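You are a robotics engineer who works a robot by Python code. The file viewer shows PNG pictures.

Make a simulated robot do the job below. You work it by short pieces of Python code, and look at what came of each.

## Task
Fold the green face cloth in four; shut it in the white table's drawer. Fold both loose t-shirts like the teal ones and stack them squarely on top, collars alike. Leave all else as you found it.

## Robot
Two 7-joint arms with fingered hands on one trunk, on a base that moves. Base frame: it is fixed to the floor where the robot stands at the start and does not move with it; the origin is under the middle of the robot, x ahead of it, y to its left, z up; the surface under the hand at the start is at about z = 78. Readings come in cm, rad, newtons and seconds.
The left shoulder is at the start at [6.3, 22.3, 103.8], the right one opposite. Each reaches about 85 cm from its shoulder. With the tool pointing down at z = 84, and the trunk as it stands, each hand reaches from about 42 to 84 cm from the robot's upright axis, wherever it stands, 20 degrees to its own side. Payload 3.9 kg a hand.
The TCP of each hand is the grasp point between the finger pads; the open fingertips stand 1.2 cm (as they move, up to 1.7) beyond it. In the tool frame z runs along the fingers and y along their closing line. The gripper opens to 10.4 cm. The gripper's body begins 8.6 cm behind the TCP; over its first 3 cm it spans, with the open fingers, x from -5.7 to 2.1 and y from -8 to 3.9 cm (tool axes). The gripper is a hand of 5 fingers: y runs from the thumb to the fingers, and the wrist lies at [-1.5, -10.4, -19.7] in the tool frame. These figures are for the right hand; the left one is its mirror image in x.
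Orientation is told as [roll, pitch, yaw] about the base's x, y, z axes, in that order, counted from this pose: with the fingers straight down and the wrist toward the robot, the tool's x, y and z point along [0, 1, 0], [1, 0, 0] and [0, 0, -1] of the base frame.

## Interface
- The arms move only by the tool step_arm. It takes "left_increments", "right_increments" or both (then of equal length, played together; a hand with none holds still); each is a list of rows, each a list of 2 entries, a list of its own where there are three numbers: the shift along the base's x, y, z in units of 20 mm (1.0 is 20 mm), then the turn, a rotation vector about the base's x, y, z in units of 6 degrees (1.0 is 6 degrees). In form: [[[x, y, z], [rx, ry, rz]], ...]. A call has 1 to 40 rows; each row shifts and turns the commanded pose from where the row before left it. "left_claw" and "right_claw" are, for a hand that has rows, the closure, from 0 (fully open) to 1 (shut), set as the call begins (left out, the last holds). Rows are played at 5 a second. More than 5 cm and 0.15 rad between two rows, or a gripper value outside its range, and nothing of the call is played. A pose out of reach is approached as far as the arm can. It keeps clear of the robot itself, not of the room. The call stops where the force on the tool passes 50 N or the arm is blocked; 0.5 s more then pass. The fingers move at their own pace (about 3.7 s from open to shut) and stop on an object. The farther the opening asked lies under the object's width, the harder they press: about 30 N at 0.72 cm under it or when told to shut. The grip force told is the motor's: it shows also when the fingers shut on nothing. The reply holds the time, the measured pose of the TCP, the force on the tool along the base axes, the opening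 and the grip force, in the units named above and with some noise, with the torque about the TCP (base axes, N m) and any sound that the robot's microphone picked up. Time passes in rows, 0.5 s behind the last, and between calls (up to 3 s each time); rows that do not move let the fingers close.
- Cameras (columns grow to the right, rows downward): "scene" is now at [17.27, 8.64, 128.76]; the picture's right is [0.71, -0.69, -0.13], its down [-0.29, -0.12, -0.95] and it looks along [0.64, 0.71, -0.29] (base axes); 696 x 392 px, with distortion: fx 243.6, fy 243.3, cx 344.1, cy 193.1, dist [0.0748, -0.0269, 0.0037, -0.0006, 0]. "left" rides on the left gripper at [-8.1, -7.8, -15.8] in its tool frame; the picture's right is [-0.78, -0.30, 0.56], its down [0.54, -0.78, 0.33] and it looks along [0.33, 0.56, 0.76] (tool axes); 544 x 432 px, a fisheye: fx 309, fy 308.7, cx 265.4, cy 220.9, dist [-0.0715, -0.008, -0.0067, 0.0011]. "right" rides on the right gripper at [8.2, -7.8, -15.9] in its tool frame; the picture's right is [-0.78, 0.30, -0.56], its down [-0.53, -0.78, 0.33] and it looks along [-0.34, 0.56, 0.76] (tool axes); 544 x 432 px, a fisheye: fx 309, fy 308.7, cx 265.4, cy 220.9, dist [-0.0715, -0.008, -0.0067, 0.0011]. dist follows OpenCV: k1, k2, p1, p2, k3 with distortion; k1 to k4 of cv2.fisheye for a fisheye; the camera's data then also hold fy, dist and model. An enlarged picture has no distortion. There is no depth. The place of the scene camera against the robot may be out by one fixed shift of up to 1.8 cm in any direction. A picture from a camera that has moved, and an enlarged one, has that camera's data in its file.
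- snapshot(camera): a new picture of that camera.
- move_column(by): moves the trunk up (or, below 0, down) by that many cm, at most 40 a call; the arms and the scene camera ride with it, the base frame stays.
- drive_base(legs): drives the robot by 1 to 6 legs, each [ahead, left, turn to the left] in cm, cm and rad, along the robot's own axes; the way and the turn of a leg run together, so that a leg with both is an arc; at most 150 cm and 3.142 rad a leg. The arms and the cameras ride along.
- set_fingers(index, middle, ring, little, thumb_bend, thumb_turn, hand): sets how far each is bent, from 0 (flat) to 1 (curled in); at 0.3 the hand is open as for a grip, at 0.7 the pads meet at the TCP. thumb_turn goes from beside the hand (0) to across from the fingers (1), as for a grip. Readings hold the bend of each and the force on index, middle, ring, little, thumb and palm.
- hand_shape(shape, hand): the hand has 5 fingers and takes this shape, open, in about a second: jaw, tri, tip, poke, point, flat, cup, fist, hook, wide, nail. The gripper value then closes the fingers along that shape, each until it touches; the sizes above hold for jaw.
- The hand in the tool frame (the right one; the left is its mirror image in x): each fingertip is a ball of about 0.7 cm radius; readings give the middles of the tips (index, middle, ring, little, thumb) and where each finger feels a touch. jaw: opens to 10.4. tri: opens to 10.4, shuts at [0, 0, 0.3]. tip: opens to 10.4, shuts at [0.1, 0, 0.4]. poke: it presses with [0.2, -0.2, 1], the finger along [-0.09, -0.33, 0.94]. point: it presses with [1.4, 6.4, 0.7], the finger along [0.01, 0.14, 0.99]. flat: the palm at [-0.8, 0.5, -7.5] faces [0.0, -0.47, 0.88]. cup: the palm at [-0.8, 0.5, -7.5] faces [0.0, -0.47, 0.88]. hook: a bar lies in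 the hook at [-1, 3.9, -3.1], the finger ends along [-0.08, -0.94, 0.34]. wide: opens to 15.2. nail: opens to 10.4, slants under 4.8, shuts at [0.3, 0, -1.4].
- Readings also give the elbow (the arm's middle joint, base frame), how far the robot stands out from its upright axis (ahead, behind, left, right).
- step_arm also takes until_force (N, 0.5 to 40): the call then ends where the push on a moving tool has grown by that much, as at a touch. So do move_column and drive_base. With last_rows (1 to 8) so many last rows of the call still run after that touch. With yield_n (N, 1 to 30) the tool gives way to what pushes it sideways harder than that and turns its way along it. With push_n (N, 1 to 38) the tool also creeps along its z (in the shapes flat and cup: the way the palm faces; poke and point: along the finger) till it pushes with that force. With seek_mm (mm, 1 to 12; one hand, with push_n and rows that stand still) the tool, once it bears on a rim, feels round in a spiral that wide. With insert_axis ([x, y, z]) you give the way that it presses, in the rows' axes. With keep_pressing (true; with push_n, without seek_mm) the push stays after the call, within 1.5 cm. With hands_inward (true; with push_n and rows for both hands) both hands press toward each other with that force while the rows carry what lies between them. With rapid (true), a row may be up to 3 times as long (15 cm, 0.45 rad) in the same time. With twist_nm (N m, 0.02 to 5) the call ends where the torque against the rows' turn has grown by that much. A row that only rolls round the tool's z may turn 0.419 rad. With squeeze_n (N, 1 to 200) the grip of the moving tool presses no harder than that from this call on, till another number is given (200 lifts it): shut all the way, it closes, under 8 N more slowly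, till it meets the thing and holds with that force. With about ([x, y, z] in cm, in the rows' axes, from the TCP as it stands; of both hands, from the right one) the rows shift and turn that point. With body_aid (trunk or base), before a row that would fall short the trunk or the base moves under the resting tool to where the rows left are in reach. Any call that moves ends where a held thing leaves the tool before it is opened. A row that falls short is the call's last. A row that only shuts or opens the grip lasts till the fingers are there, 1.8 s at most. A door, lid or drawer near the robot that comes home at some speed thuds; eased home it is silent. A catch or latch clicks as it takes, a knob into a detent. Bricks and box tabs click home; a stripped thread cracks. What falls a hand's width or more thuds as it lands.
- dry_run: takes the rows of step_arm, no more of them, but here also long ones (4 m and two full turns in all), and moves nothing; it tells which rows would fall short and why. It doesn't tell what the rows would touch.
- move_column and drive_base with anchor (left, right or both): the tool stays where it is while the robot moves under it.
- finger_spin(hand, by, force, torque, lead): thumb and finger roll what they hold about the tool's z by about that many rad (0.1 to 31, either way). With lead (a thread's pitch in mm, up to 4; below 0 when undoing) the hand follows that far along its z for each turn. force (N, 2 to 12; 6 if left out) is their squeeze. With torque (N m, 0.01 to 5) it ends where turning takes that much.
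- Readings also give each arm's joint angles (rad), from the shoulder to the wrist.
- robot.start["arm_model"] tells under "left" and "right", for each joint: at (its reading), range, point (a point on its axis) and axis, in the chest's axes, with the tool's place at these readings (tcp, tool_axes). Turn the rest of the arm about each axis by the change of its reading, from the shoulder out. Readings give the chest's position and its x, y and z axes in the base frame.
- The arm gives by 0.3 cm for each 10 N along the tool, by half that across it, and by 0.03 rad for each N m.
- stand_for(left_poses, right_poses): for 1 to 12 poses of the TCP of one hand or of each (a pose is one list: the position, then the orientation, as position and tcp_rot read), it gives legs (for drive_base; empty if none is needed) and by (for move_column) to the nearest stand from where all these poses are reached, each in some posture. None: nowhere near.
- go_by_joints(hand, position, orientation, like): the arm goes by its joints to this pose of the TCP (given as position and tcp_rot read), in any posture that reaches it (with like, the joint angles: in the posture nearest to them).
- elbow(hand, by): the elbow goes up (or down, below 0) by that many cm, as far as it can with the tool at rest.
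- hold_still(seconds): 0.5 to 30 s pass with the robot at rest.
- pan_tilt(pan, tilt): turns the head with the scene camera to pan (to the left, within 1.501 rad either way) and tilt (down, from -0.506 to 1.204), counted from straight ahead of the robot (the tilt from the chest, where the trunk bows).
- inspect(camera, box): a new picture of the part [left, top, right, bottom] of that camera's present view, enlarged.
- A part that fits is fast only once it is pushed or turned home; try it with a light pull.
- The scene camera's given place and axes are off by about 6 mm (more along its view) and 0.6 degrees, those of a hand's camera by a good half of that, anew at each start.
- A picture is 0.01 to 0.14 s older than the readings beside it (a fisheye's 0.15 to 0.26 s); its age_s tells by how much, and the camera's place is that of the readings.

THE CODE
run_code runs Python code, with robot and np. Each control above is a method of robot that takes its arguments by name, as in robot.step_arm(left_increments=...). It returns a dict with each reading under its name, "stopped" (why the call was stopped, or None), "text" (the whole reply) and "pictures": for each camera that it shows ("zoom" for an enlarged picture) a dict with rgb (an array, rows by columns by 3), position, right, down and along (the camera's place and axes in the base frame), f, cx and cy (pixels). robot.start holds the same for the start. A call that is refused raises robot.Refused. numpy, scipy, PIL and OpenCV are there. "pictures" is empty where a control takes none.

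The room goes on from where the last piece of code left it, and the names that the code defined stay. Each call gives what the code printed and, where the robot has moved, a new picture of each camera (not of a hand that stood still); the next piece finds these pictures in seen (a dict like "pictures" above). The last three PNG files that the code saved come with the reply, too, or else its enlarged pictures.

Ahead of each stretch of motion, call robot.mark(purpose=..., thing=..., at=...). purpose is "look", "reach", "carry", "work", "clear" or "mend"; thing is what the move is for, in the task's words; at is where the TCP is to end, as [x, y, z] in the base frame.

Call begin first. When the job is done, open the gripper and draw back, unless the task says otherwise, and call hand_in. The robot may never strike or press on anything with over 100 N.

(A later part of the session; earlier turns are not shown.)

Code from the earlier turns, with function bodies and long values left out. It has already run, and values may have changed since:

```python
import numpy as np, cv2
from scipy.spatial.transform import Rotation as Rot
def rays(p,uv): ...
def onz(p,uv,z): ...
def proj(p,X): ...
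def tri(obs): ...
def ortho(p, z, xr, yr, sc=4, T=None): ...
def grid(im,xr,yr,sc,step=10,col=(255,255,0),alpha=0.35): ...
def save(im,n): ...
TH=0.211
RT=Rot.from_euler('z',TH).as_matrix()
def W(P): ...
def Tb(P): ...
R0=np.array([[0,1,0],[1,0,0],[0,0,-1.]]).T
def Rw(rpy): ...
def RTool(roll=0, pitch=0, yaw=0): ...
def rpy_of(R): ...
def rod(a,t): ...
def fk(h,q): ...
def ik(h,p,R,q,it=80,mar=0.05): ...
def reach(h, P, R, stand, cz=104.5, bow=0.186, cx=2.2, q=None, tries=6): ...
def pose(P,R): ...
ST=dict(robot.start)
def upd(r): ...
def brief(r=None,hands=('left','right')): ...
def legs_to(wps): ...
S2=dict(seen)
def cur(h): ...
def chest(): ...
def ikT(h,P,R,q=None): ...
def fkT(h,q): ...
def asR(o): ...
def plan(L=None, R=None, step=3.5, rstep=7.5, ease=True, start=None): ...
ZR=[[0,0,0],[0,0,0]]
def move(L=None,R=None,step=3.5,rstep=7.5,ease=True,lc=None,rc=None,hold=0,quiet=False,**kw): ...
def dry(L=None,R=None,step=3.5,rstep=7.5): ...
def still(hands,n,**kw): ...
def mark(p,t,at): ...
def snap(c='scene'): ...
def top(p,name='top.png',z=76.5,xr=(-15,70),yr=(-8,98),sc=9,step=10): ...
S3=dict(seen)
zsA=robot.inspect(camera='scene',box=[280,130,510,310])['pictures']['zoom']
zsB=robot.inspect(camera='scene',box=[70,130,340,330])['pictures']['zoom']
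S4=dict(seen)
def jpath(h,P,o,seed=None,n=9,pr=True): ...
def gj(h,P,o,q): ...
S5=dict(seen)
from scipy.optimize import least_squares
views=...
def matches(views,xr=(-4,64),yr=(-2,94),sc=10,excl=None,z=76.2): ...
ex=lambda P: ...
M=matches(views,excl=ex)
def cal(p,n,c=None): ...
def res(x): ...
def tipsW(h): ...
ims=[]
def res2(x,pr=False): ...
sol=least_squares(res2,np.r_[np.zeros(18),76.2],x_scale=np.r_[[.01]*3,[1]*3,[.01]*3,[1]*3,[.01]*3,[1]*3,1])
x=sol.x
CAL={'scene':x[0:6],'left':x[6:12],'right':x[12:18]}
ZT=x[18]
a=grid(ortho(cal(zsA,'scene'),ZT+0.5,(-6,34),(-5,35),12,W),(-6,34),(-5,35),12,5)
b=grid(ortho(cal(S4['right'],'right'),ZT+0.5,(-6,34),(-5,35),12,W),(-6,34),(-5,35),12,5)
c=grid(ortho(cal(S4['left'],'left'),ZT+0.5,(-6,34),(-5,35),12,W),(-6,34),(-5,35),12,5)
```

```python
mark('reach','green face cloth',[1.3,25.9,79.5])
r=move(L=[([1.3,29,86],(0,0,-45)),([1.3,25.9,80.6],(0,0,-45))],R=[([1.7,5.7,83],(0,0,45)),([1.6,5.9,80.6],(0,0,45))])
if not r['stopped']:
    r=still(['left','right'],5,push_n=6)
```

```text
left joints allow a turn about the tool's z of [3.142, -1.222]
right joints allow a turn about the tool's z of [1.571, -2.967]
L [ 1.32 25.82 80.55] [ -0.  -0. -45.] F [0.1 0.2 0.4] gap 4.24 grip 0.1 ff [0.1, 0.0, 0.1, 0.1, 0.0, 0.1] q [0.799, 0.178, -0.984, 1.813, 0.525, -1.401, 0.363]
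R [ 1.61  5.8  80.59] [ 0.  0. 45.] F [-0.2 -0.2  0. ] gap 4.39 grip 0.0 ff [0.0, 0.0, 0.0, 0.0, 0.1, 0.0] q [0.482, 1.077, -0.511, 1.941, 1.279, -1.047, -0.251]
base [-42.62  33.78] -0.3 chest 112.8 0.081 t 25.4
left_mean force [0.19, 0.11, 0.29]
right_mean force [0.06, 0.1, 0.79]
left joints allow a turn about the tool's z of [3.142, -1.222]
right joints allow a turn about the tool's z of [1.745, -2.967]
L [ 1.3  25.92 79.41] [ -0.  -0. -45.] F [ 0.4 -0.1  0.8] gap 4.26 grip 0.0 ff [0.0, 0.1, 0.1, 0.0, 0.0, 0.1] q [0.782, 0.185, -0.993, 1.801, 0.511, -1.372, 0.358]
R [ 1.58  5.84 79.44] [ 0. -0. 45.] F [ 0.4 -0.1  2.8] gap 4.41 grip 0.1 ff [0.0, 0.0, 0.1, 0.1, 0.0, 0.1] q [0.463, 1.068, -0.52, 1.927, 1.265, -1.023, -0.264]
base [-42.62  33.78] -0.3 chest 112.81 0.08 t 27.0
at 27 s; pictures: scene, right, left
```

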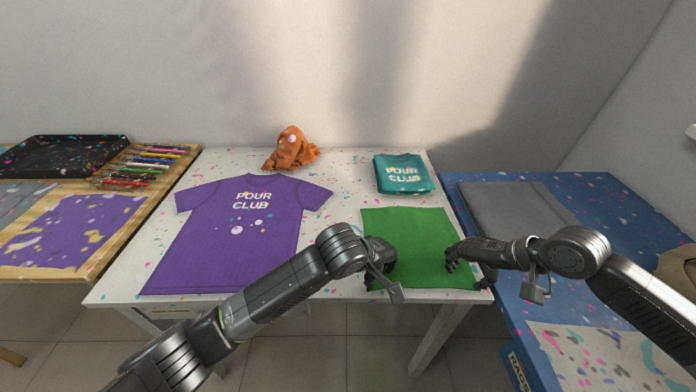

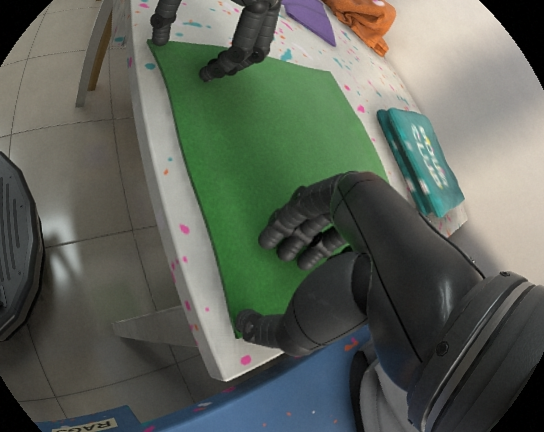

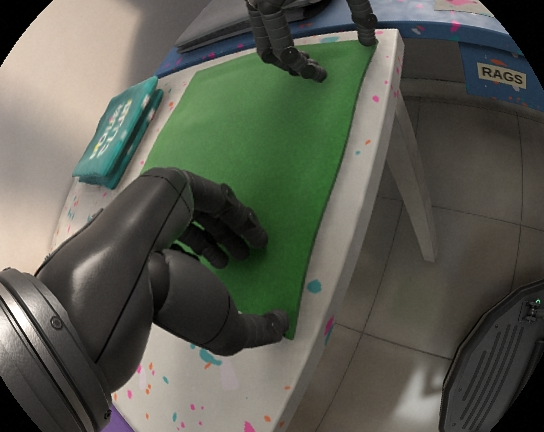

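```python
_brief=brief
def brief(r=None,hands=('left','right')):
    if r is not None and r.get('stopped'): print('STOPPED:',r['stopped'])
    if r is not None:
        extra=[l for l in r['text'].split('\n') if l.split(':')[0] not in r and l.strip()]
        if extra: print(' | '.join(extra))
        for k in r:
            if k not in robot.start and k not in('pictures',) and 'allow' not in k: print(k,r[k])
    for h in hands:
        Rm=RT.T@Rw(ST[h+'_tcp_rot'])@R0.T
        print(h[0].upper(),Tb(ST[h+'_position']),Rot.from_matrix(Rm).as_euler('xyz',degrees=True).round(0),'F',(np.array(ST[h+'_force'])@RT).round(1),'gap',ST[h+'_finger_gap'],'grip',ST[h+'_grip_force'],'ff',ST[h+'_finger forces'],'q',np.array(ST[h+'_joint angles']))
    x,y,a=ST['robot x, y, heading']; print('   base',Tb([x,y,0])[:2],round(np.degrees(a-TH),1),'chest',ST['chest position'][2],round(-ST['chest axes'][0][2],3),'t',ST['time_s'])
mark('work','green face cloth',[1.3,25.9,79.2])
r=still(['left','right'],4,push_n=7)
r=still(['left','right'],10,push_n=7,left_claw=1.0,right_claw=1.0)
print(ST['left_fingertips'],ST['right_fingertips'])
z1=robot.inspect(camera='right',box=[180,200,380,380]);z1=robot.inspect(camera='left',box=[160,200,360,380])
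```

```text
left_mean force [0.81, 0.93, 4.97]
right_mean force [0.43, 0.11, 5.27]
L [ 1.29 25.89 79.25] [ -0.  -1. -45.] F [0.9 0.6 7.1] gap 4.41 grip 0.0 ff [0.0, 0.0, 0.0, 0.1, 0.0, 0.1] q [ 0.78  0.18 -0.99  1.8   0.5  -1.36  0.36]
R [ 1.6   5.85 79.4 ] [ 0. -0. 45.] F [0.6 0.8 6. ] gap 4.43 grip 0.1 ff [0.0, 0.1, 0.0, 0.0, 0.0, 0.1] q [ 0.46  1.07 -0.52  1.92  1.26 -1.02 -0.27]
   base [-42.62  33.78] -0.3 chest 112.81 0.08 t 28.3
left_mean force [-1.25, -3.06, 7.08]
right_mean force [0.13, 2.77, 6.86]
L [ 1.17 25.62 79.16] [ -0.  -1. -45.] F [-2.  -2.5  7.8] gap 0.5 grip 30.0 ff [0.0, 0.1, 0.0, 0.0, 0.1, 0.1] q [ 0.77  0.18 -0.99  1.8   0.51 -1.35  0.35]
R [ 1.58  5.96 79.38] [-0. -1. 45.] F [0.8 2.8 6.8] gap 0.42 grip 30.5 ff [0.0, 0.0, 0.0, 0.0, 0.0, 0.1] q [ 0.46  1.07 -0.52  1.93  1.26 -1.01 -0.26]
   base [-42.62  33.78] -0.3 chest 112.81 0.079 t 33.5
[[-0.28, 1.33, 0.29], [1.2, 1.48, 0.18], [2.9, 0.95, 0.01], [4.19, 1.15, -1.16], [0.32, 1.18, -0.19]] [[0.65, 1.88, 0.46], [-1.06, 1.9, 0.23], [-2.73, 1.28, 0.03], [-4.15, 1.51, -1.14], [0.1, 0.22, 0.15]]
at 34 s; pictures: scene, right, left, 048_zoom.png, 049_zoom.png
```

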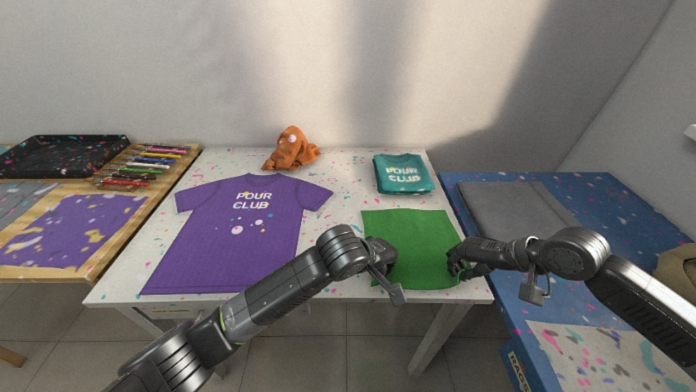

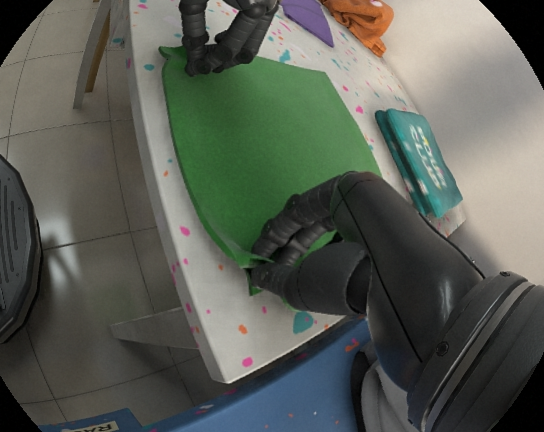

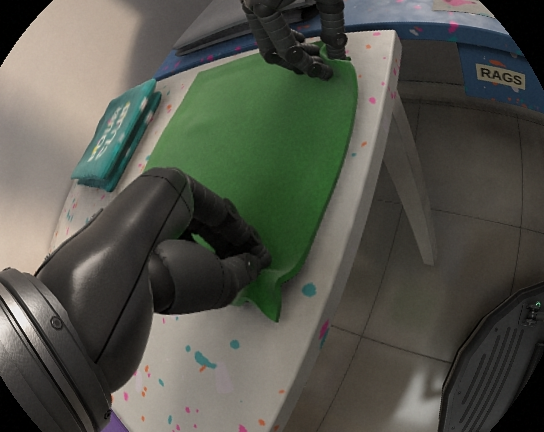

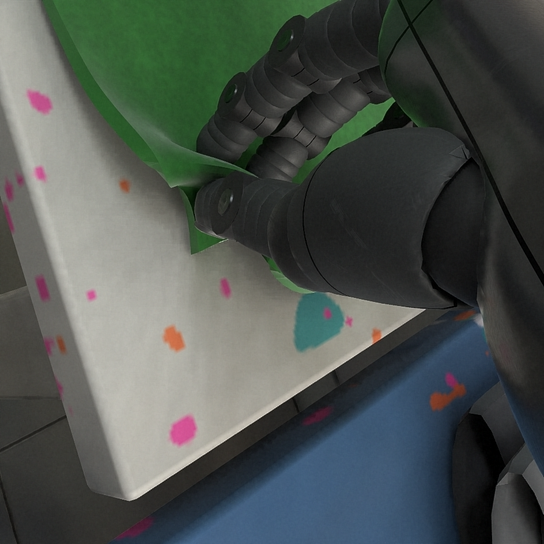

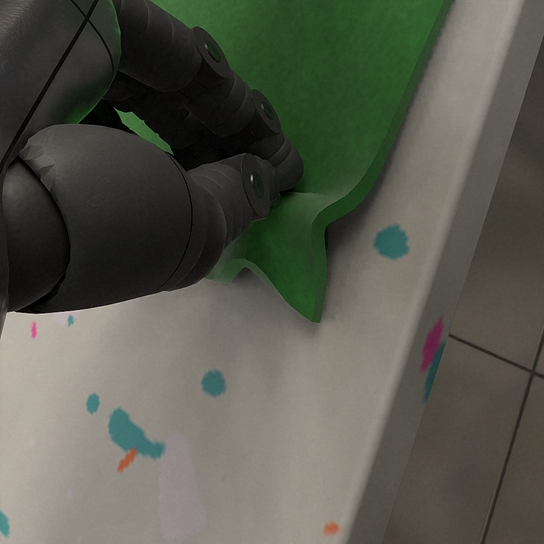

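```python
mark('work','green face cloth',[4,25.6,85])
r=move(L=[([1.8,25.6,82],None),([3.5,25.6,85],None)],R=[([2.0,6,82],None),([3.7,6,85],None)],step=1.5)
print(ST['left_fingertips'],ST['right_fingertips'])
z1=robot.inspect(camera='scene',box=[340,190,500,310])
```

```text
STOPPED: stopped in row 3 (left hand): the held thing left the tool; the commanded pose is now the measured one
stopped in row 3 (left hand) the held thing left the tool; the commanded pose is now the measured one
L [ 1.88 25.84 81.61] [ -0.  -0. -45.] F [0.  0.1 0.4] gap 0.19 grip 0.0 ff [0.0, 0.0, 0.0, 0.1, 0.1, 0.0] q [ 0.82  0.17 -0.97  1.81  0.54 -1.42  0.36]
R [ 2.04  5.84 81.58] [-0. -0. 45.] F [ 0.   0.1 -0.1] gap 0.42 grip 30.1 ff [0.0, 0.0, 0.0, 0.2, 0.0, 0.0] q [ 0.51  1.07 -0.51  1.94  1.28 -1.07 -0.24]
   base [-42.62  33.78] -0.3 chest 112.81 0.081 t 34.8
[[-0.6, 1.27, 0.49], [1.08, 1.3, 0.25], [2.79, 0.46, 0.09], [4.17, 0.7, -1.25], [0.1, 0.56, -0.05]] [[0.65, 1.88, 0.46], [-1.06, 1.9, 0.23], [-2.73, 1.28, 0.03], [-4.15, 1.51, -1.14], [0.1, 0.22, 0.15]]
at 35 s; pictures: scene, right, left, 052_zoom.png
```

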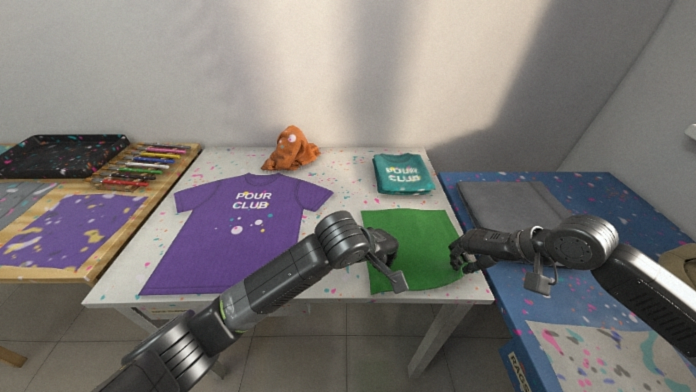

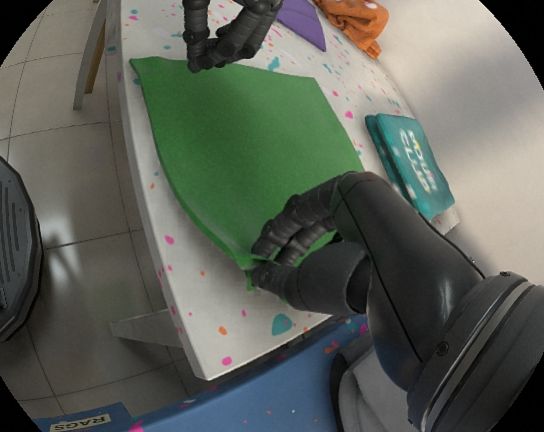

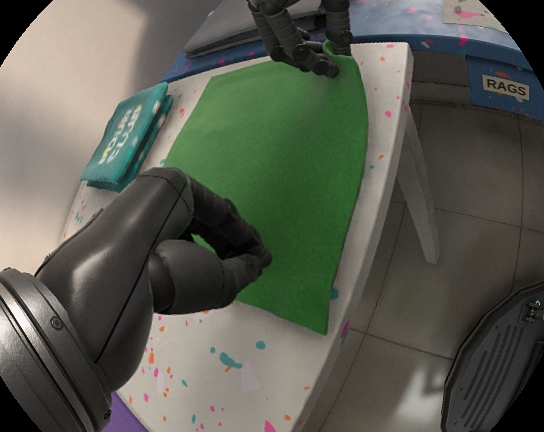

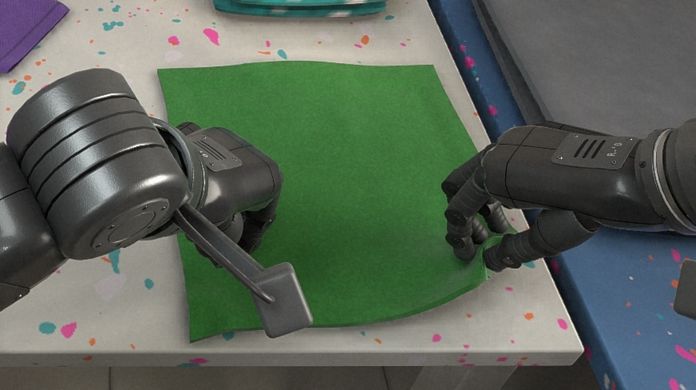

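```python
def pix(p,cam,uv,z): return Tb(onz(cal(p,cam),uv,z))
c1=pix(seen['left'],'left',[[327,333]],78.5)[0]; c2=pix(z1['pictures']['zoom'],'scene',[[190,342],[158,69],[433,65]],78.5); print(c1,c2)
cn=(c1+c2[0])/2
d=np.array([1,-1,0])/2**.5
P=cn+d*(1.3+3.2); P[2]=80.2; print(P)
mark('mend','green face cloth',P)
r=move(L=[([P[0],P[1],81.2],(0,-3,-45))],lc=0.52,hold=7)
r=move(L=[([P[0],P[1],79.7],(0,-3,-45))],step=1)
r=still(['left'],7,push_n=7); print(ST['left_fingertips'],np.array(ST['left_ft_torque'])@Rw(ST['left_tcp_rot']))
```

```text
[-2.3  27.94 78.5 ] [[-2.5  27.97 78.5 ]
 [23.59 28.74 78.5 ]
 [23.92  2.98 78.5 ]]
[ 0.78 24.77 80.2 ]
left_mean force [-0.12, 0.27, 0.09]
right_mean force [0.1, 0.05, -0.14]
L [ 0.76 24.76 81.24] [  0.  -3. -45.] F [-0.   0.4  0. ] gap 5.02 grip 0.0 ff [0.0, 0.1, 0.0, 0.0, 0.0, 0.0] q [ 0.78  0.17 -0.99  1.85  0.47 -1.39  0.39]
   base [-42.62  33.78] -0.3 chest 112.81 0.081 t 36.7
L [ 0.79 24.76 79.63] [ -0.  -3. -45.] F [-0.2  0.1  0.3] gap 5.02 grip 0.1 ff [0.0, 0.1, 0.1, 0.0, 0.0, 0.1] q [ 0.76  0.18 -1.    1.83  0.46 -1.34  0.38]
   base [-42.62  33.78] -0.3 chest 112.81 0.081 t 37.6
left_mean force [-0.62, 0.22, 5.31]
right_mean force [0.11, 0.02, -0.15]
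L [ 0.73 24.76 79.34] [ -0.  -3. -45.] F [-0.7  0.6  6.5] gap 5.04 grip 0.1 ff [0.1, 0.1, 0.0, 0.0, 0.0, 0.1] q [ 0.75  0.17 -1.    1.82  0.46 -1.33  0.38]
   base [-42.62  33.78] -0.3 chest 112.81 0.08 t 39.3
[[-0.55, 3.15, 0.5], [1.11, 3.17, 0.37], [2.78, 3.21, -0.05], [4.29, 3.43, -1.17], [-0.08, -3.28, 0.19]] [ 0.21  0.02 -0.01]
at 39 s; pictures: scene, left
```

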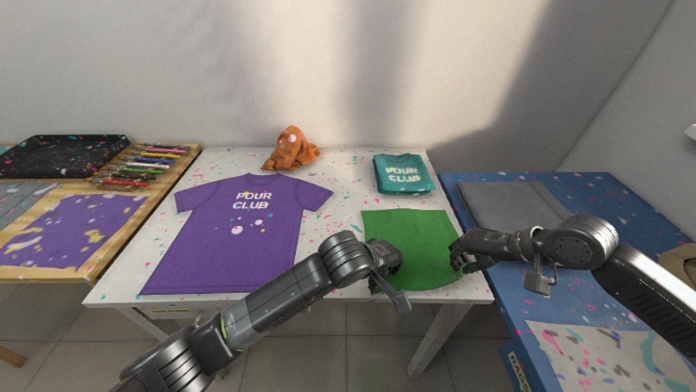

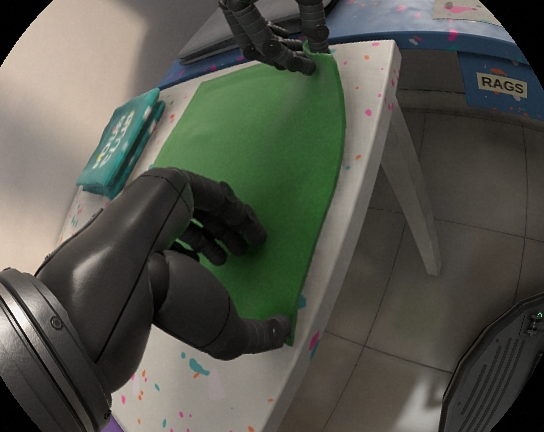

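```python
def cop(h):
    R_=Rw(ST[h+'_tcp_rot']); F=np.array(ST[h+'_force'])@R_; T=np.array(ST[h+'_ft_torque'])@R_*100
    y=(T[0]+1.1*F[1])/F[2]; x=(1.1*F[0]-T[1])/F[2]; return np.array([x,y,F[2]])
print(cop('left'))
r=move(L=[(None,(0,-1.5,-45))],hold=4,push_n=8); print(cop('left'))
```

```text
[ 0.28 -3.17 -6.54]
left_mean force [-0.62, 0.12, 6.98]
right_mean force [0.18, 0.05, -0.17]
L [ 0.81 24.77 79.31] [  0.  -2. -45.] F [-0.4  0.5  5.7] gap 5.04 grip 0.1 ff [0.1, 0.1, 0.0, 0.1, 0.1, 0.0] q [ 0.76  0.16 -1.01  1.81  0.46 -1.36  0.38]
   base [-42.62  33.78] -0.3 chest 112.81 0.08 t 40.5
[-0.06 -2.58 -5.72]
at 41 s; pictures: scene
```

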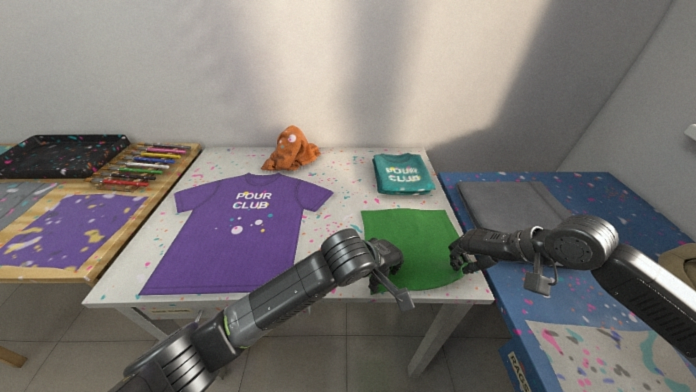

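```python
r=move(L=[(None,(0,-0.5,-45))],hold=3,push_n=8); print(cop('left'))
r=still(['left'],6,push_n=8,left_claw=0.76); print(cop('left'),ST['left_fingertips'])
z1=robot.inspect(camera='left',box=[170,200,370,380]); z2=robot.inspect(camera='right',box=[130,0,290,120])
```

```text
left_mean force [-0.31, 0.42, 7.87]
right_mean force [0.16, 0.06, -0.17]
L [ 0.84 24.75 79.26] [  0.  -1. -45.] F [-0.2  0.5  8.2] gap 5.0 grip 0.0 ff [0.1, 0.0, 0.0, 0.0, 0.0, 0.0] q [ 0.77  0.16 -1.    1.79  0.48 -1.37  0.37]
   base [-42.62  33.78] -0.3 chest 112.81 0.08 t 41.6
[-0.12 -0.32 -8.21]
left_mean force [0.99, -1.12, 7.39]
right_mean force [-0.59, 1.82, -0.42]
L [ 0.91 24.64 79.16] [ -0.  -1. -45.] F [ 1.2 -1.2 10.5] gap 1.41 grip 1.4 ff [0.0, 0.0, 0.0, 0.0, 0.1, 0.0] q [ 0.77  0.16 -1.01  1.79  0.47 -1.36  0.37]
   base [-42.62  33.78] -0.3 chest 112.81 0.08 t 43.7
[ -0.03   0.97 -10.47] [[-0.56, 1.22, 0.47], [1.14, 1.23, 0.31], [2.89, 0.86, -0.01], [4.24, 0.98, -1.24], [0.08, -1.16, 0.26]]
at 44 s; pictures: scene, left, 062_zoom.png, 063_zoom.png
```

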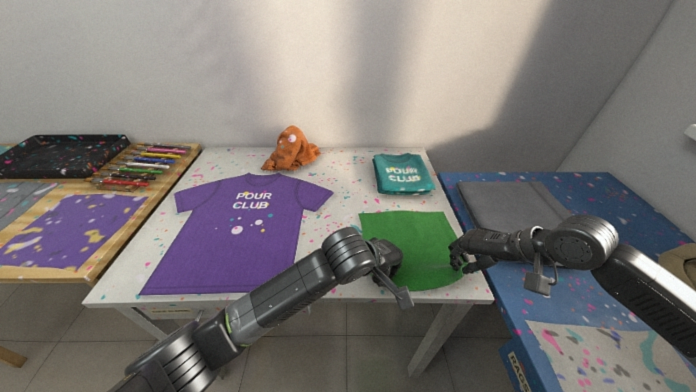

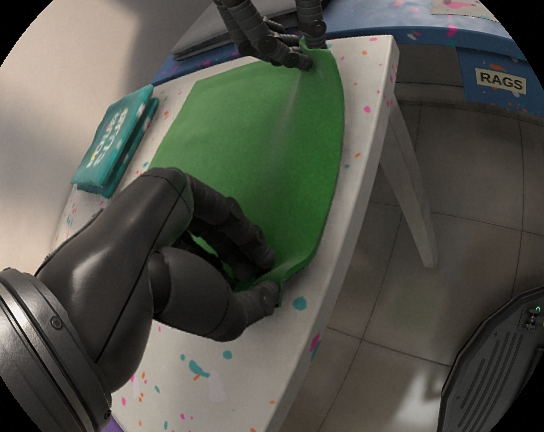

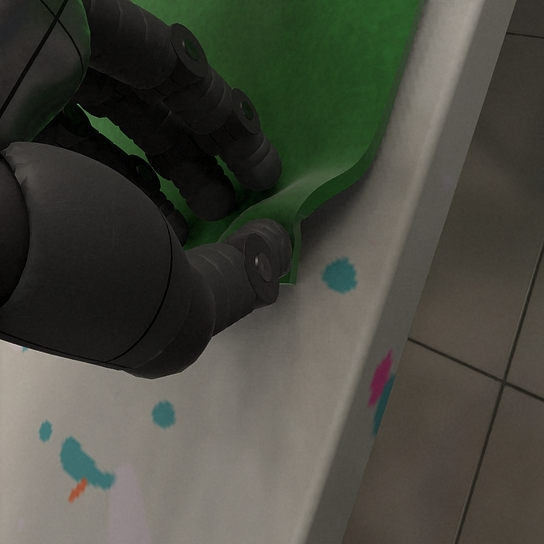

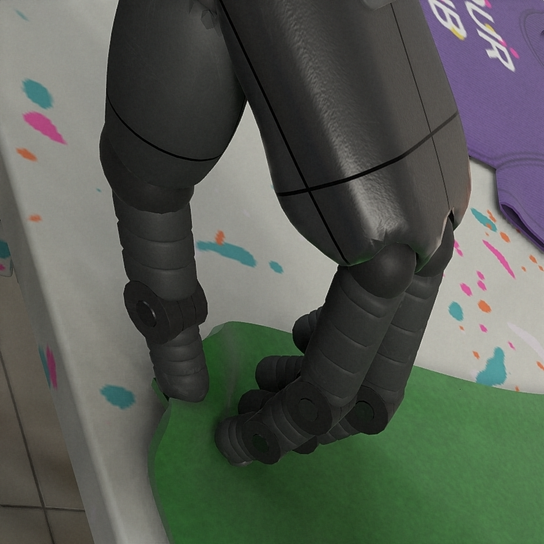

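```python
r=still(['left'],5,push_n=6,left_claw=1.0,squeeze_n=15); print(cop('left'),ST['left_fingertips'])
mark('work','green face cloth',[4,24.5,85])
r=move(L=[([1.5,24.6,81.6],(0,0,-45)),([3.5,24.6,85],None)],R=[([2.2,5.9,82.5],None),([4.2,5.9,85],None)],step=1.5)
print(ST['left_fingertips'],ST['right_fingertips'])
z1=robot.inspect(camera='scene',box=[340,190,500,310])
```

```text
left_mean force [1.49, -1.37, 6.66]
right_mean force [-0.78, 2.17, -0.44]
L [ 0.89 24.7  79.2 ] [ -0.  -1. -45.] F [ 0.8 -0.3  7.4] gap 0.71 grip 15.1 ff [0.0, 0.0, 0.0, 0.0, 0.1, 0.1] q [ 0.77  0.16 -1.    1.79  0.48 -1.36  0.37]
   base [-42.62  33.78] -0.3 chest 112.81 0.08 t 45.6
[-0.96  1.44 -7.39] [[-0.72, 1.19, 0.43], [0.97, 0.66, 0.19], [2.78, 0.6, 0.03], [4.32, 0.68, -1.24], [-0.07, -0.22, -0.02]]
STOPPED: stopped in row 6 (left hand): the held thing left the tool; the commanded pose is now the measured one
stopped in row 6 (left hand) the held thing left the tool; the commanded pose is now the measured one
L [ 3.38 24.68 84.47] [ -0.   1. -45.] F [0.  0.2 0.2] gap 0.0 grip 6.8 ff [0.0, 0.1, 0.0, 0.0, 0.0, 0.1] q [ 0.89  0.11 -0.94  1.75  0.57 -1.48  0.35]
R [ 4.19  5.82 84.92] [ 0.  0. 45.] F [0.2 0.2 0.1] gap 0.4 grip 30.0 ff [0.1, 0.1, 0.0, 0.1, 0.1, 0.2] q [ 0.63  1.03 -0.51  1.9   1.31 -1.18 -0.24]
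   base [-42.62  33.78] -0.3 chest 112.81 0.081 t 47.1
[[-0.6, 0.71, 0.42], [1.08, 0.27, 0.38], [2.79, 0.23, 0.05], [4.24, 0.35, -1.15], [0.09, -0.35, 0.2]] [[0.65, 1.88, 0.46], [-1.06, 1.9, 0.23], [-2.73, 1.28, 0.03], [-4.15, 1.51, -1.14], [0.1, 0.22, 0.15]]
at 47 s; pictures: scene, right, left, 067_zoom.png
```

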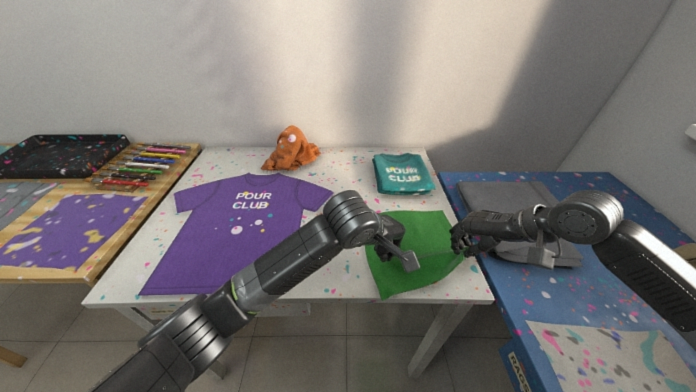

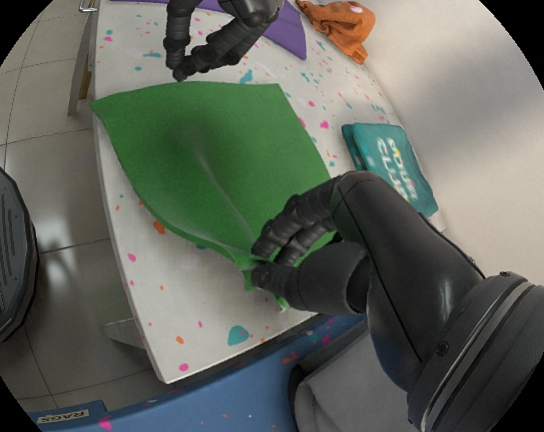

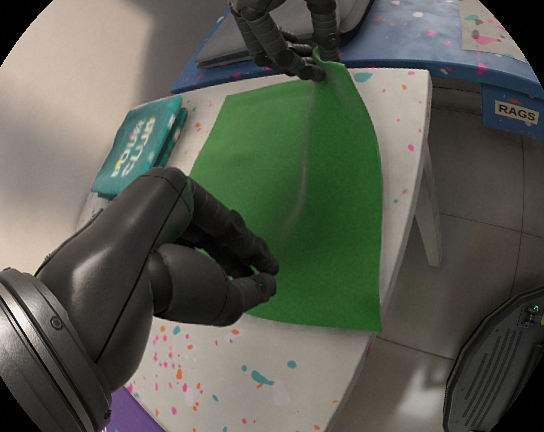

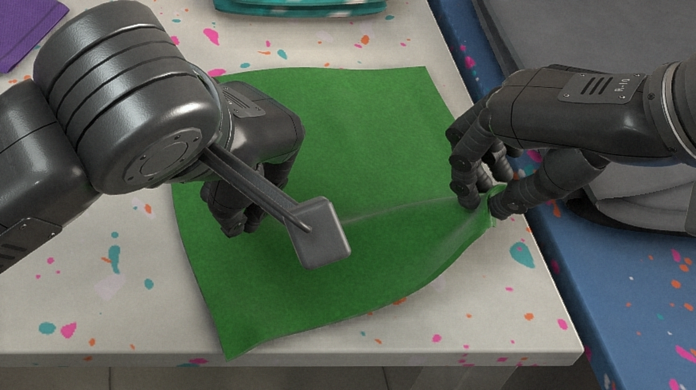

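```python
mark('mend','green face cloth',[1,22,82])
r=move(L=[([1.0,23,83],(0,-0.5,-45))],R=[([3.0,5.9,80.6],None)],step=1.5,lc=0.33,hold=5,squeeze_n=200)
z1=robot.inspect(camera='scene',box=[340,190,500,310])['pictures']['zoom']
a=grid(ortho(cal(z1,'scene'),78.5,(-8,32),(-5,35),12,W),(-8,32),(-5,35),12,5)
b=grid(ortho(cal(r['pictures']['right'],'right'),78.5,(-8,32),(-5,35),12,W),(-8,32),(-5,35),12,5)
c=grid(ortho(cal(r['pictures']['left'],'left'),78.5,(-8,32),(-5,35),12,W),(-8,32),(-5,35),12,5)
save(np.hstack([a,b,c]),'g.png')
```

```text
left_mean force [-0.09, 0.26, -0.19]
right_mean force [0.04, 0.02, 0.02]
L [ 0.95 23.03 83.02] [ -0.  -0. -45.] F [ 0.1  0.3 -0.2] gap 7.01 grip 0.1 ff [0.0, 0.0, 0.0, 0.0, 0.1, 0.0] q [ 0.84  0.09 -0.99  1.79  0.5  -1.47  0.4 ]
R [ 2.98  5.89 80.64] [-0. -0. 45.] F [0.2 0.1 0.1] gap 0.4 grip 30.0 ff [0.1, 0.1, 0.0, 0.0, 0.0, 0.0] q [ 0.52  1.04 -0.53  1.9   1.26 -1.07 -0.26]
   base [-42.62  33.78] -0.3 chest 112.81 0.081 t 49.3
Traceback (most recent call last):
  File "code29", line 6, in <module>
    b=grid(ortho(cal(r['pictures']['right'],'right'),78.5,(-8,32),(-5,35),12,W),(-8,32),(-5,35),12,5)
                     ~~~~~~~~~~~~~^^^^^^^^^
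KeyError: 'right'
at 49 s; pictures: scene, right, left, 070_zoom.png
```

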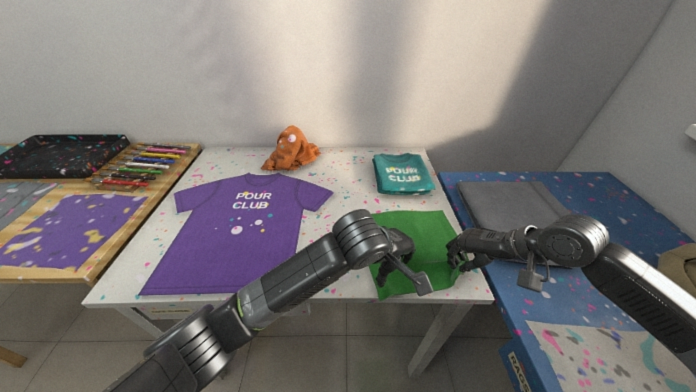

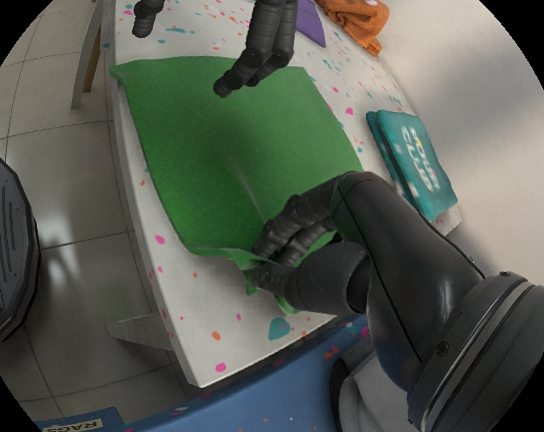

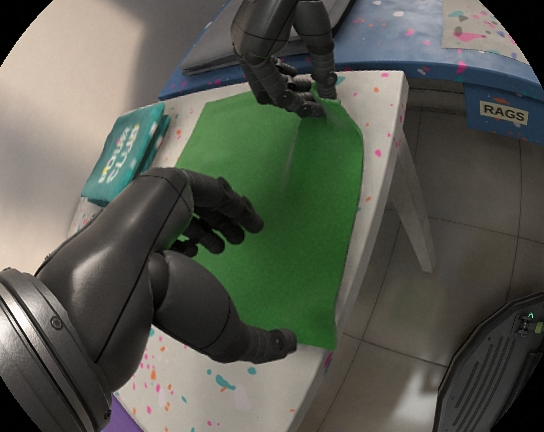

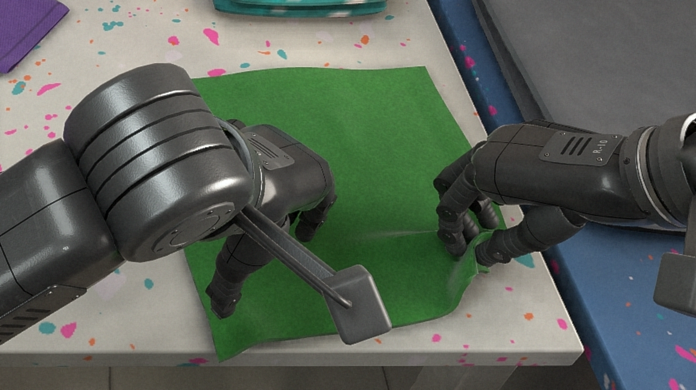

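```python
def tops(pics,z=78.5,xr=(-8,32),yr=(-5,35),sc=12,step=5,name='g.png'):
    save(np.hstack([grid(ortho(cal(p,n),z,xr,yr,sc,W),xr,yr,sc,step) for n,p in pics]),name)
tops([('scene',z1),('right',seen['right']),('left',seen['left'])])
```

```text
at 49 s; pictures: g.png
```

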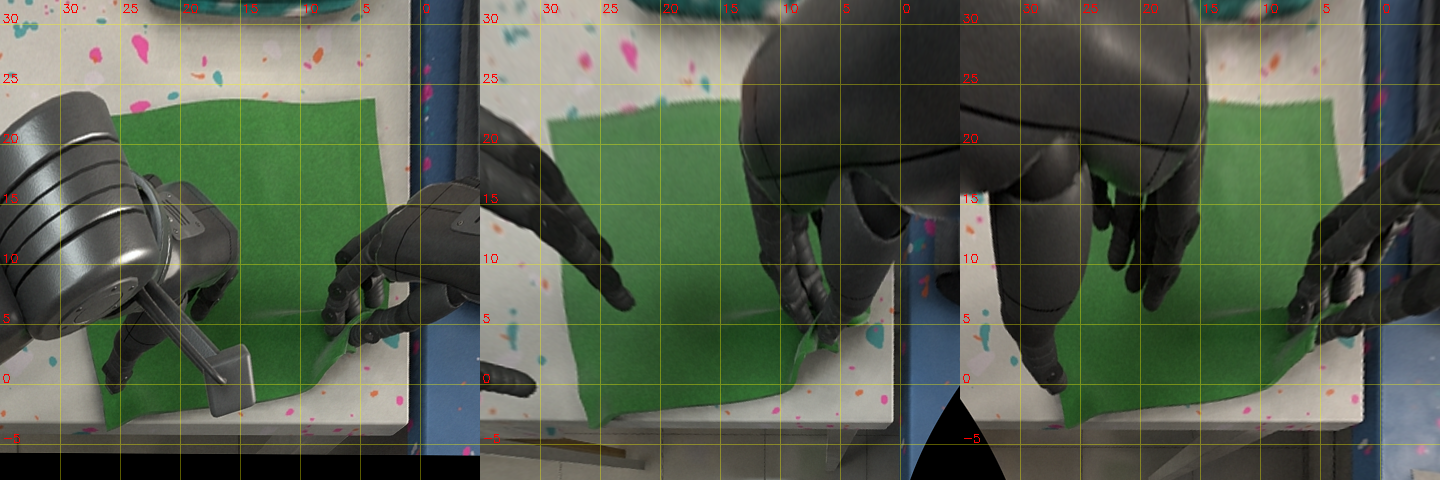

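```python
def pinch(hs,follow=1.0,push=7,pre=6,gap=None,tail=3):
    # press, then close while the TCP follows so that the fingers (follow=1) or the thumb (follow=-1) stand still
    if pre:
        r=upd(robot.step_arm(**{h+'_increments':[ZR]*pre for h in hs},push_n=push))
        print('pressed',[(h,Tb(ST[h+'_position']),cop(h)) for h in hs])
    rows={}; g=max(ST[h+'_finger_gap'] for h in hs); n=int(np.ceil((g-0.6)/0.56))
    for h in hs:
        f=follow[h] if isinstance(follow,dict) else follow
        y=Rw(ST[h+'_tcp_rot'])[:,1].copy(); y[2]=0; y/=np.linalg.norm(y)
        d=y*f*(ST[h+'_finger_gap']-0.6)/2/n
        rows[h+'_increments']=[[list(map(float,d/2)),[0,0,0]]]*n+[ZR]*tail; rows[h+'_claw']=1.0
    r=upd(robot.step_arm(**rows,push_n=push)); brief(r,hs)
    for h in hs:
        T=np.array(ST[h+'_fingertips']); print(h,'tips',T[[0,1,4]].tolist(),'thumb-idx/mid',np.linalg.norm(T[:2]-T[4],axis=1))
    return r
mark('mend','green face cloth',[1.6,23,79.3])
r=move(L=[([1.6,23,80.0],(0,-0.5,-30))],step=1.5)
r=pinch(['left'],follow=0.7,push=8)
z1=robot.inspect(camera='left',box=[170,200,370,380]); z2=robot.inspect(camera='right',box=[130,0,290,140])
```

```text
L [ 1.6  23.   80.02] [  0.  -1. -30.] F [-0.2  0.4 -0.1] gap 7.01 grip 0.0 ff [0.0, 0.1, 0.1, 0.0, 0.1, 0.1] q [ 0.77  0.05 -1.02  1.76  0.26 -1.5   0.62]
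   base [-42.62  33.78] -0.3 chest 112.81 0.081 t 50.6
pressed [('left', array([ 1.65, 22.97, 79.25]), array([-0.06, -2.33, -8.3 ]))]
left_mean force [-0.17, 0.32, 6.99]
right_mean force [-0.13, 0.17, 0.05]
L [ 3.56 21.75 79.28] [  0.  -1. -30.] F [-0.3  1.   6.6] gap 0.0 grip 30.2 ff [0.0, 0.0, 0.1, 0.0, 0.0, 0.0] q [ 0.79  0.01 -1.02  1.65  0.27 -1.44  0.6 ]
   base [-42.62  33.78] -0.3 chest 112.81 0.08 t 55.5
left tips [[-0.57, 0.12, 0.43], [1.16, 0.14, 0.38], [-0.01, -1.5, 0.32]] thumb-idx/mid [1.72 2.02]
at 56 s; pictures: scene, left, 075_zoom.png, 076_zoom.png
```

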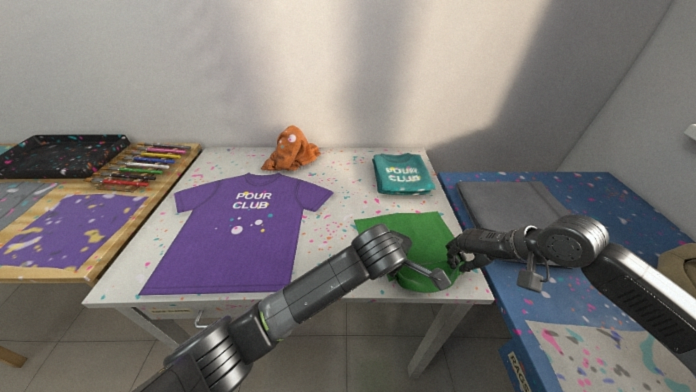

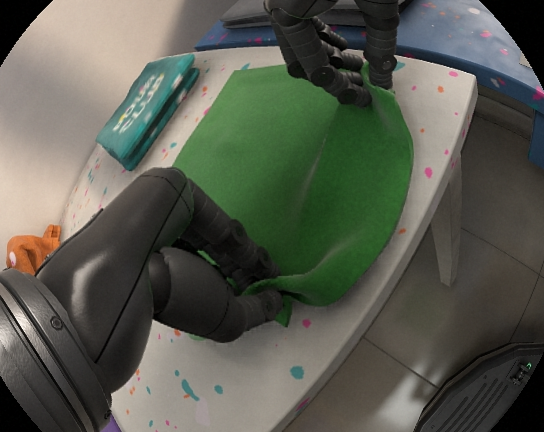

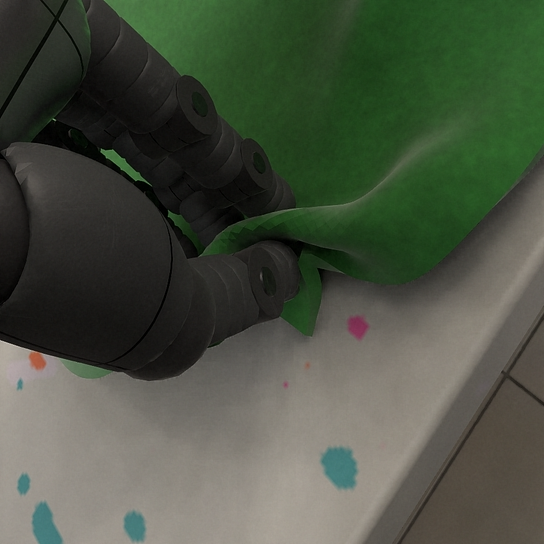

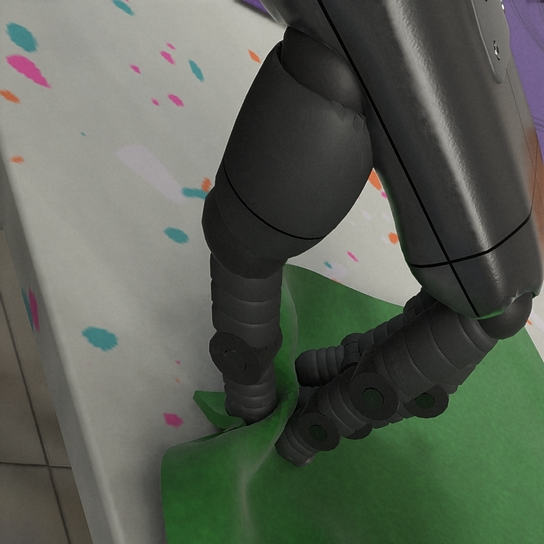

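```python
brief()
z1=robot.inspect(camera='scene',box=[340,190,500,310])['pictures']['zoom']
tops([('scene',z1),('right',snap('right')),('left',snap('left'))])
```

```text
L [ 3.56 21.75 79.28] [  0.  -1. -30.] F [-0.3  1.   6.6] gap 0.0 grip 30.2 ff [0.0, 0.0, 0.1, 0.0, 0.0, 0.0] q [ 0.79  0.01 -1.02  1.65  0.27 -1.44  0.6 ]
R [ 2.89  5.91 80.64] [-0. -0. 45.] F [-0.2  0.4  0.2] gap 0.4 grip 29.9 ff [0.0, 0.0, 0.1, 0.0, 0.1, 0.0] q [ 0.52  1.04 -0.53  1.9   1.26 -1.07 -0.26]
   base [-42.62  33.78] -0.3 chest 112.81 0.08 t 55.5
at 56 s; pictures: g.png
```

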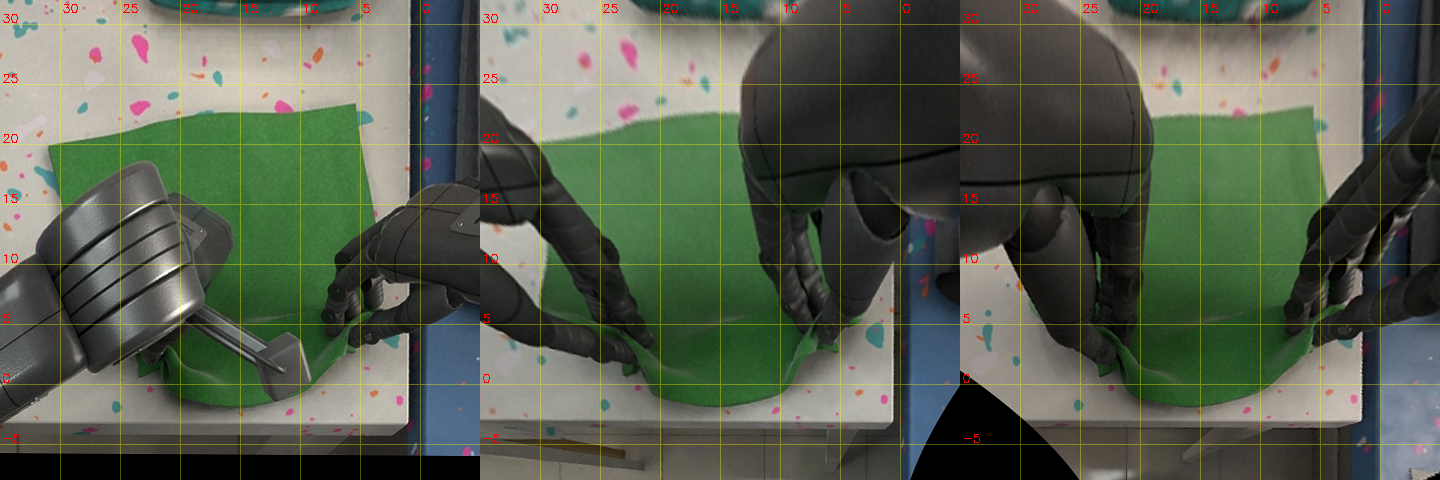

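```python
Lw=[([4.5,21.6,82.5],None),([7.5,22.0,86],None),([11.3,22.6,85.5],None),([13.0,22.9,82.3],None)]
Rw_=[([3.6,6.2,83],None),([7.8,7.0,87],None),([13.2,7.7,86],None),([15.5,8.0,82.3],None)]
dry(L=Lw,R=Rw_,step=1.6)
mark('work','green face cloth',[13,22.9,82.3])
r=move(L=Lw,R=Rw_,step=1.6)
z1=robot.inspect(camera='scene',box=[340,180,500,310])['pictures']['zoom']
```

```text
13 rows: every row is in reach
left fingertips at the last pose, as now bent (base frame): [[101.4, 51.8, 81.5], [101.8, 53.5, 81.5], [102.2, 55.0, 81.9], [106.6, 55.3, 83.2], [100.1, 52.9, 81.6]]
right fingertips at the last pose, as now bent (base frame): [[107.4, 40.3, 81.9], [108.9, 39.3, 82.0], [109.9, 37.8, 82.3], [111.3, 37.3, 83.5], [107.0, 38.6, 82.1]]
L [13.06 22.95 81.83] [  0.  -1. -30.] F [-0.1  0.2  0. ] gap 0.0 grip 30.1 ff [0.0, 0.0, 0.1, 0.0, 0.1, 0.0] q [ 0.99 -0.02 -0.95  1.34  0.44 -1.3   0.46]
R [15.57  7.88 82.34] [ 0.  0. 45.] F [-0.1  0.2  0.2] gap 0.4 grip 30.0 ff [0.0, 0.0, 0.0, 0.1, 0.1, 0.0] q [ 0.9   0.71 -0.64  1.41  1.22 -1.22 -0.44]
   base [-42.62  33.78] -0.3 chest 112.82 0.082 t 59.4
at 59 s; pictures: scene, right, left, 083_zoom.png
```

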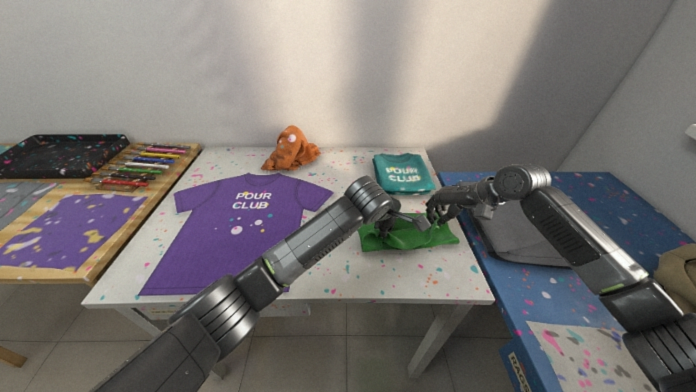

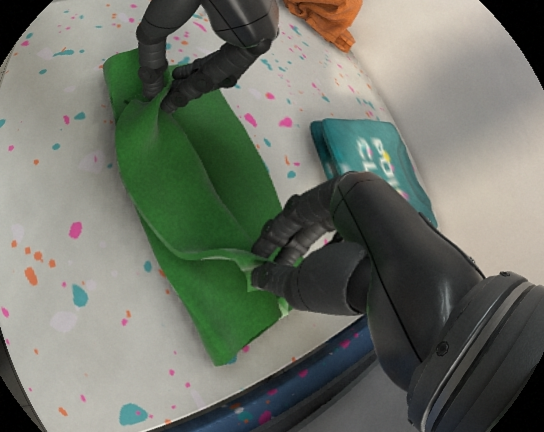

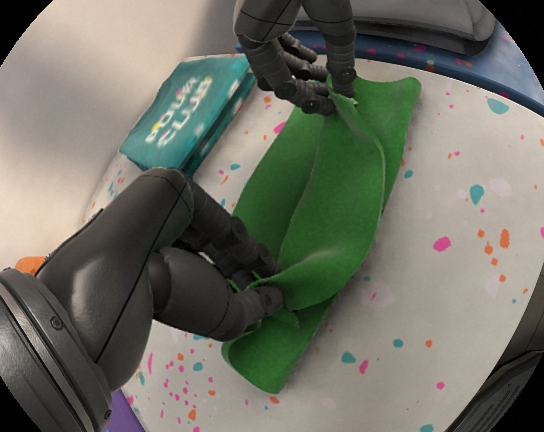

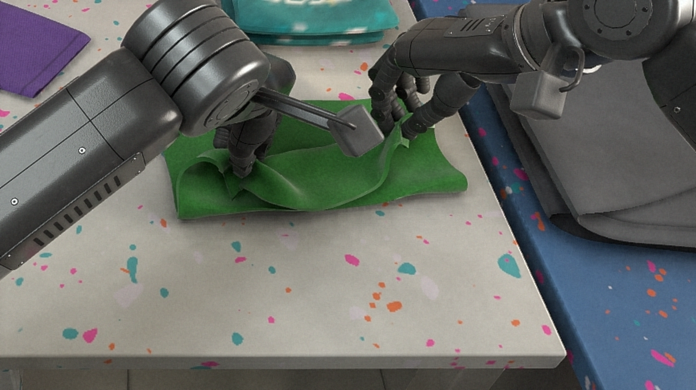

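```python
mark('clear','green face cloth',[14,28,90])
r=move(L=[([13.6,23.1,82.6],None)],R=[([16.1,8.0,83],None)],step=0.25,lc=0.62,rc=0.62,ease=False,hold=1,quiet=True)
r=move(L=[([14.5,24,86],None),([12,31,91],(0,0,-35))],R=[([17,7.5,86.5],None),([13,1,91],(0,0,45))],step=2.5)
z1=robot.inspect(camera='scene',box=[340,180,500,290])['pictures']['zoom']
```

```text
L [12.02 31.01 90.99] [  0.   0. -35.] F [-0.1  0.3 -0.1] gap 4.12 grip 0.0 ff [0.1, 0.1, 0.0, 0.0, 0.0, 0.0] q [ 1.08  0.17 -0.82  1.61  0.67 -1.52  0.34]
R [13.    1.   90.91] [ 0.  0. 45.] F [ 0.1  0.2 -0.2] gap 3.99 grip 0.1 ff [0.1, 0.0, 0.0, 0.1, 0.0, 0.0] q [ 0.96  0.88 -0.53  1.48  1.37 -1.39 -0.47]
   base [-42.62  33.78] -0.3 chest 112.79 0.082 t 62.7
at 63 s; pictures: scene, right, left, 087_zoom.png
```

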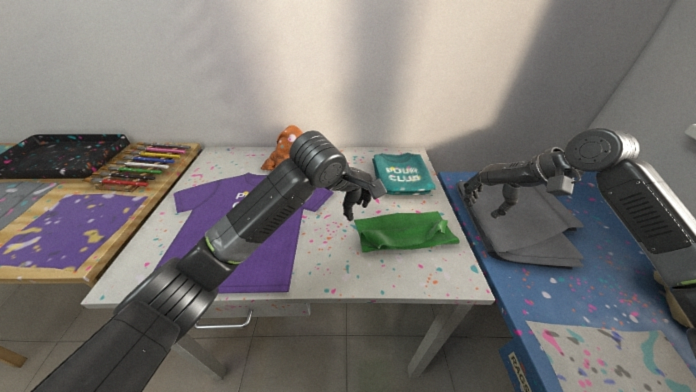

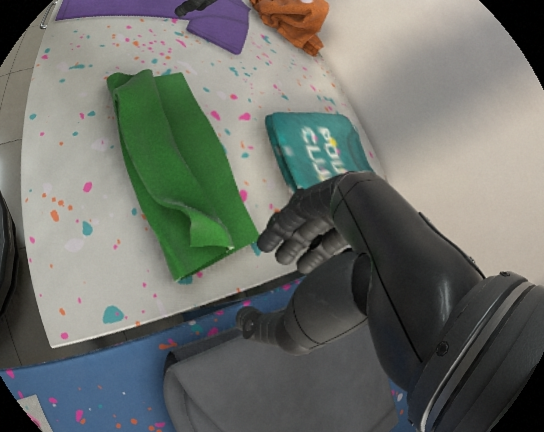

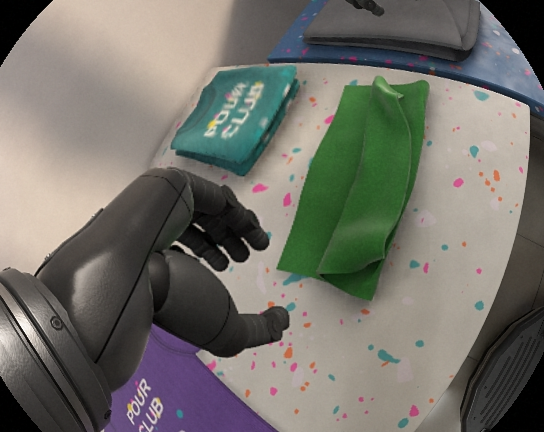

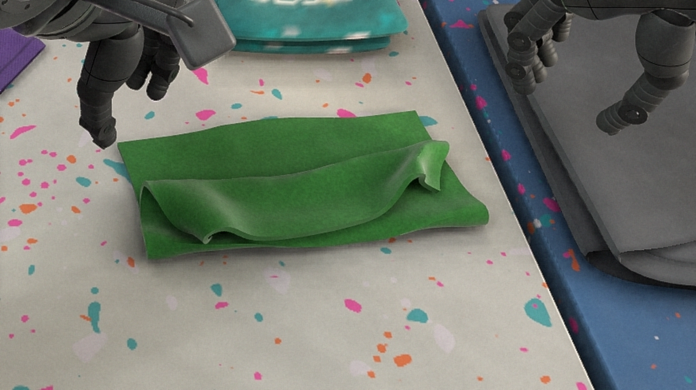

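```python
zr=robot.inspect(camera='right',box=[85,55,285,295])['pictures']['zoom']
zl=robot.inspect(camera='left',box=[255,65,455,315])['pictures']['zoom']
save(np.hstack([zr['rgb'],zl['rgb']]),'h.png')
tops([('scene',z1),('right',zr),('left',zl)],z=79.3,xr=(0,28),yr=(0,35),sc=14)
```

```text
at 63 s; pictures: h.png, g.png
```

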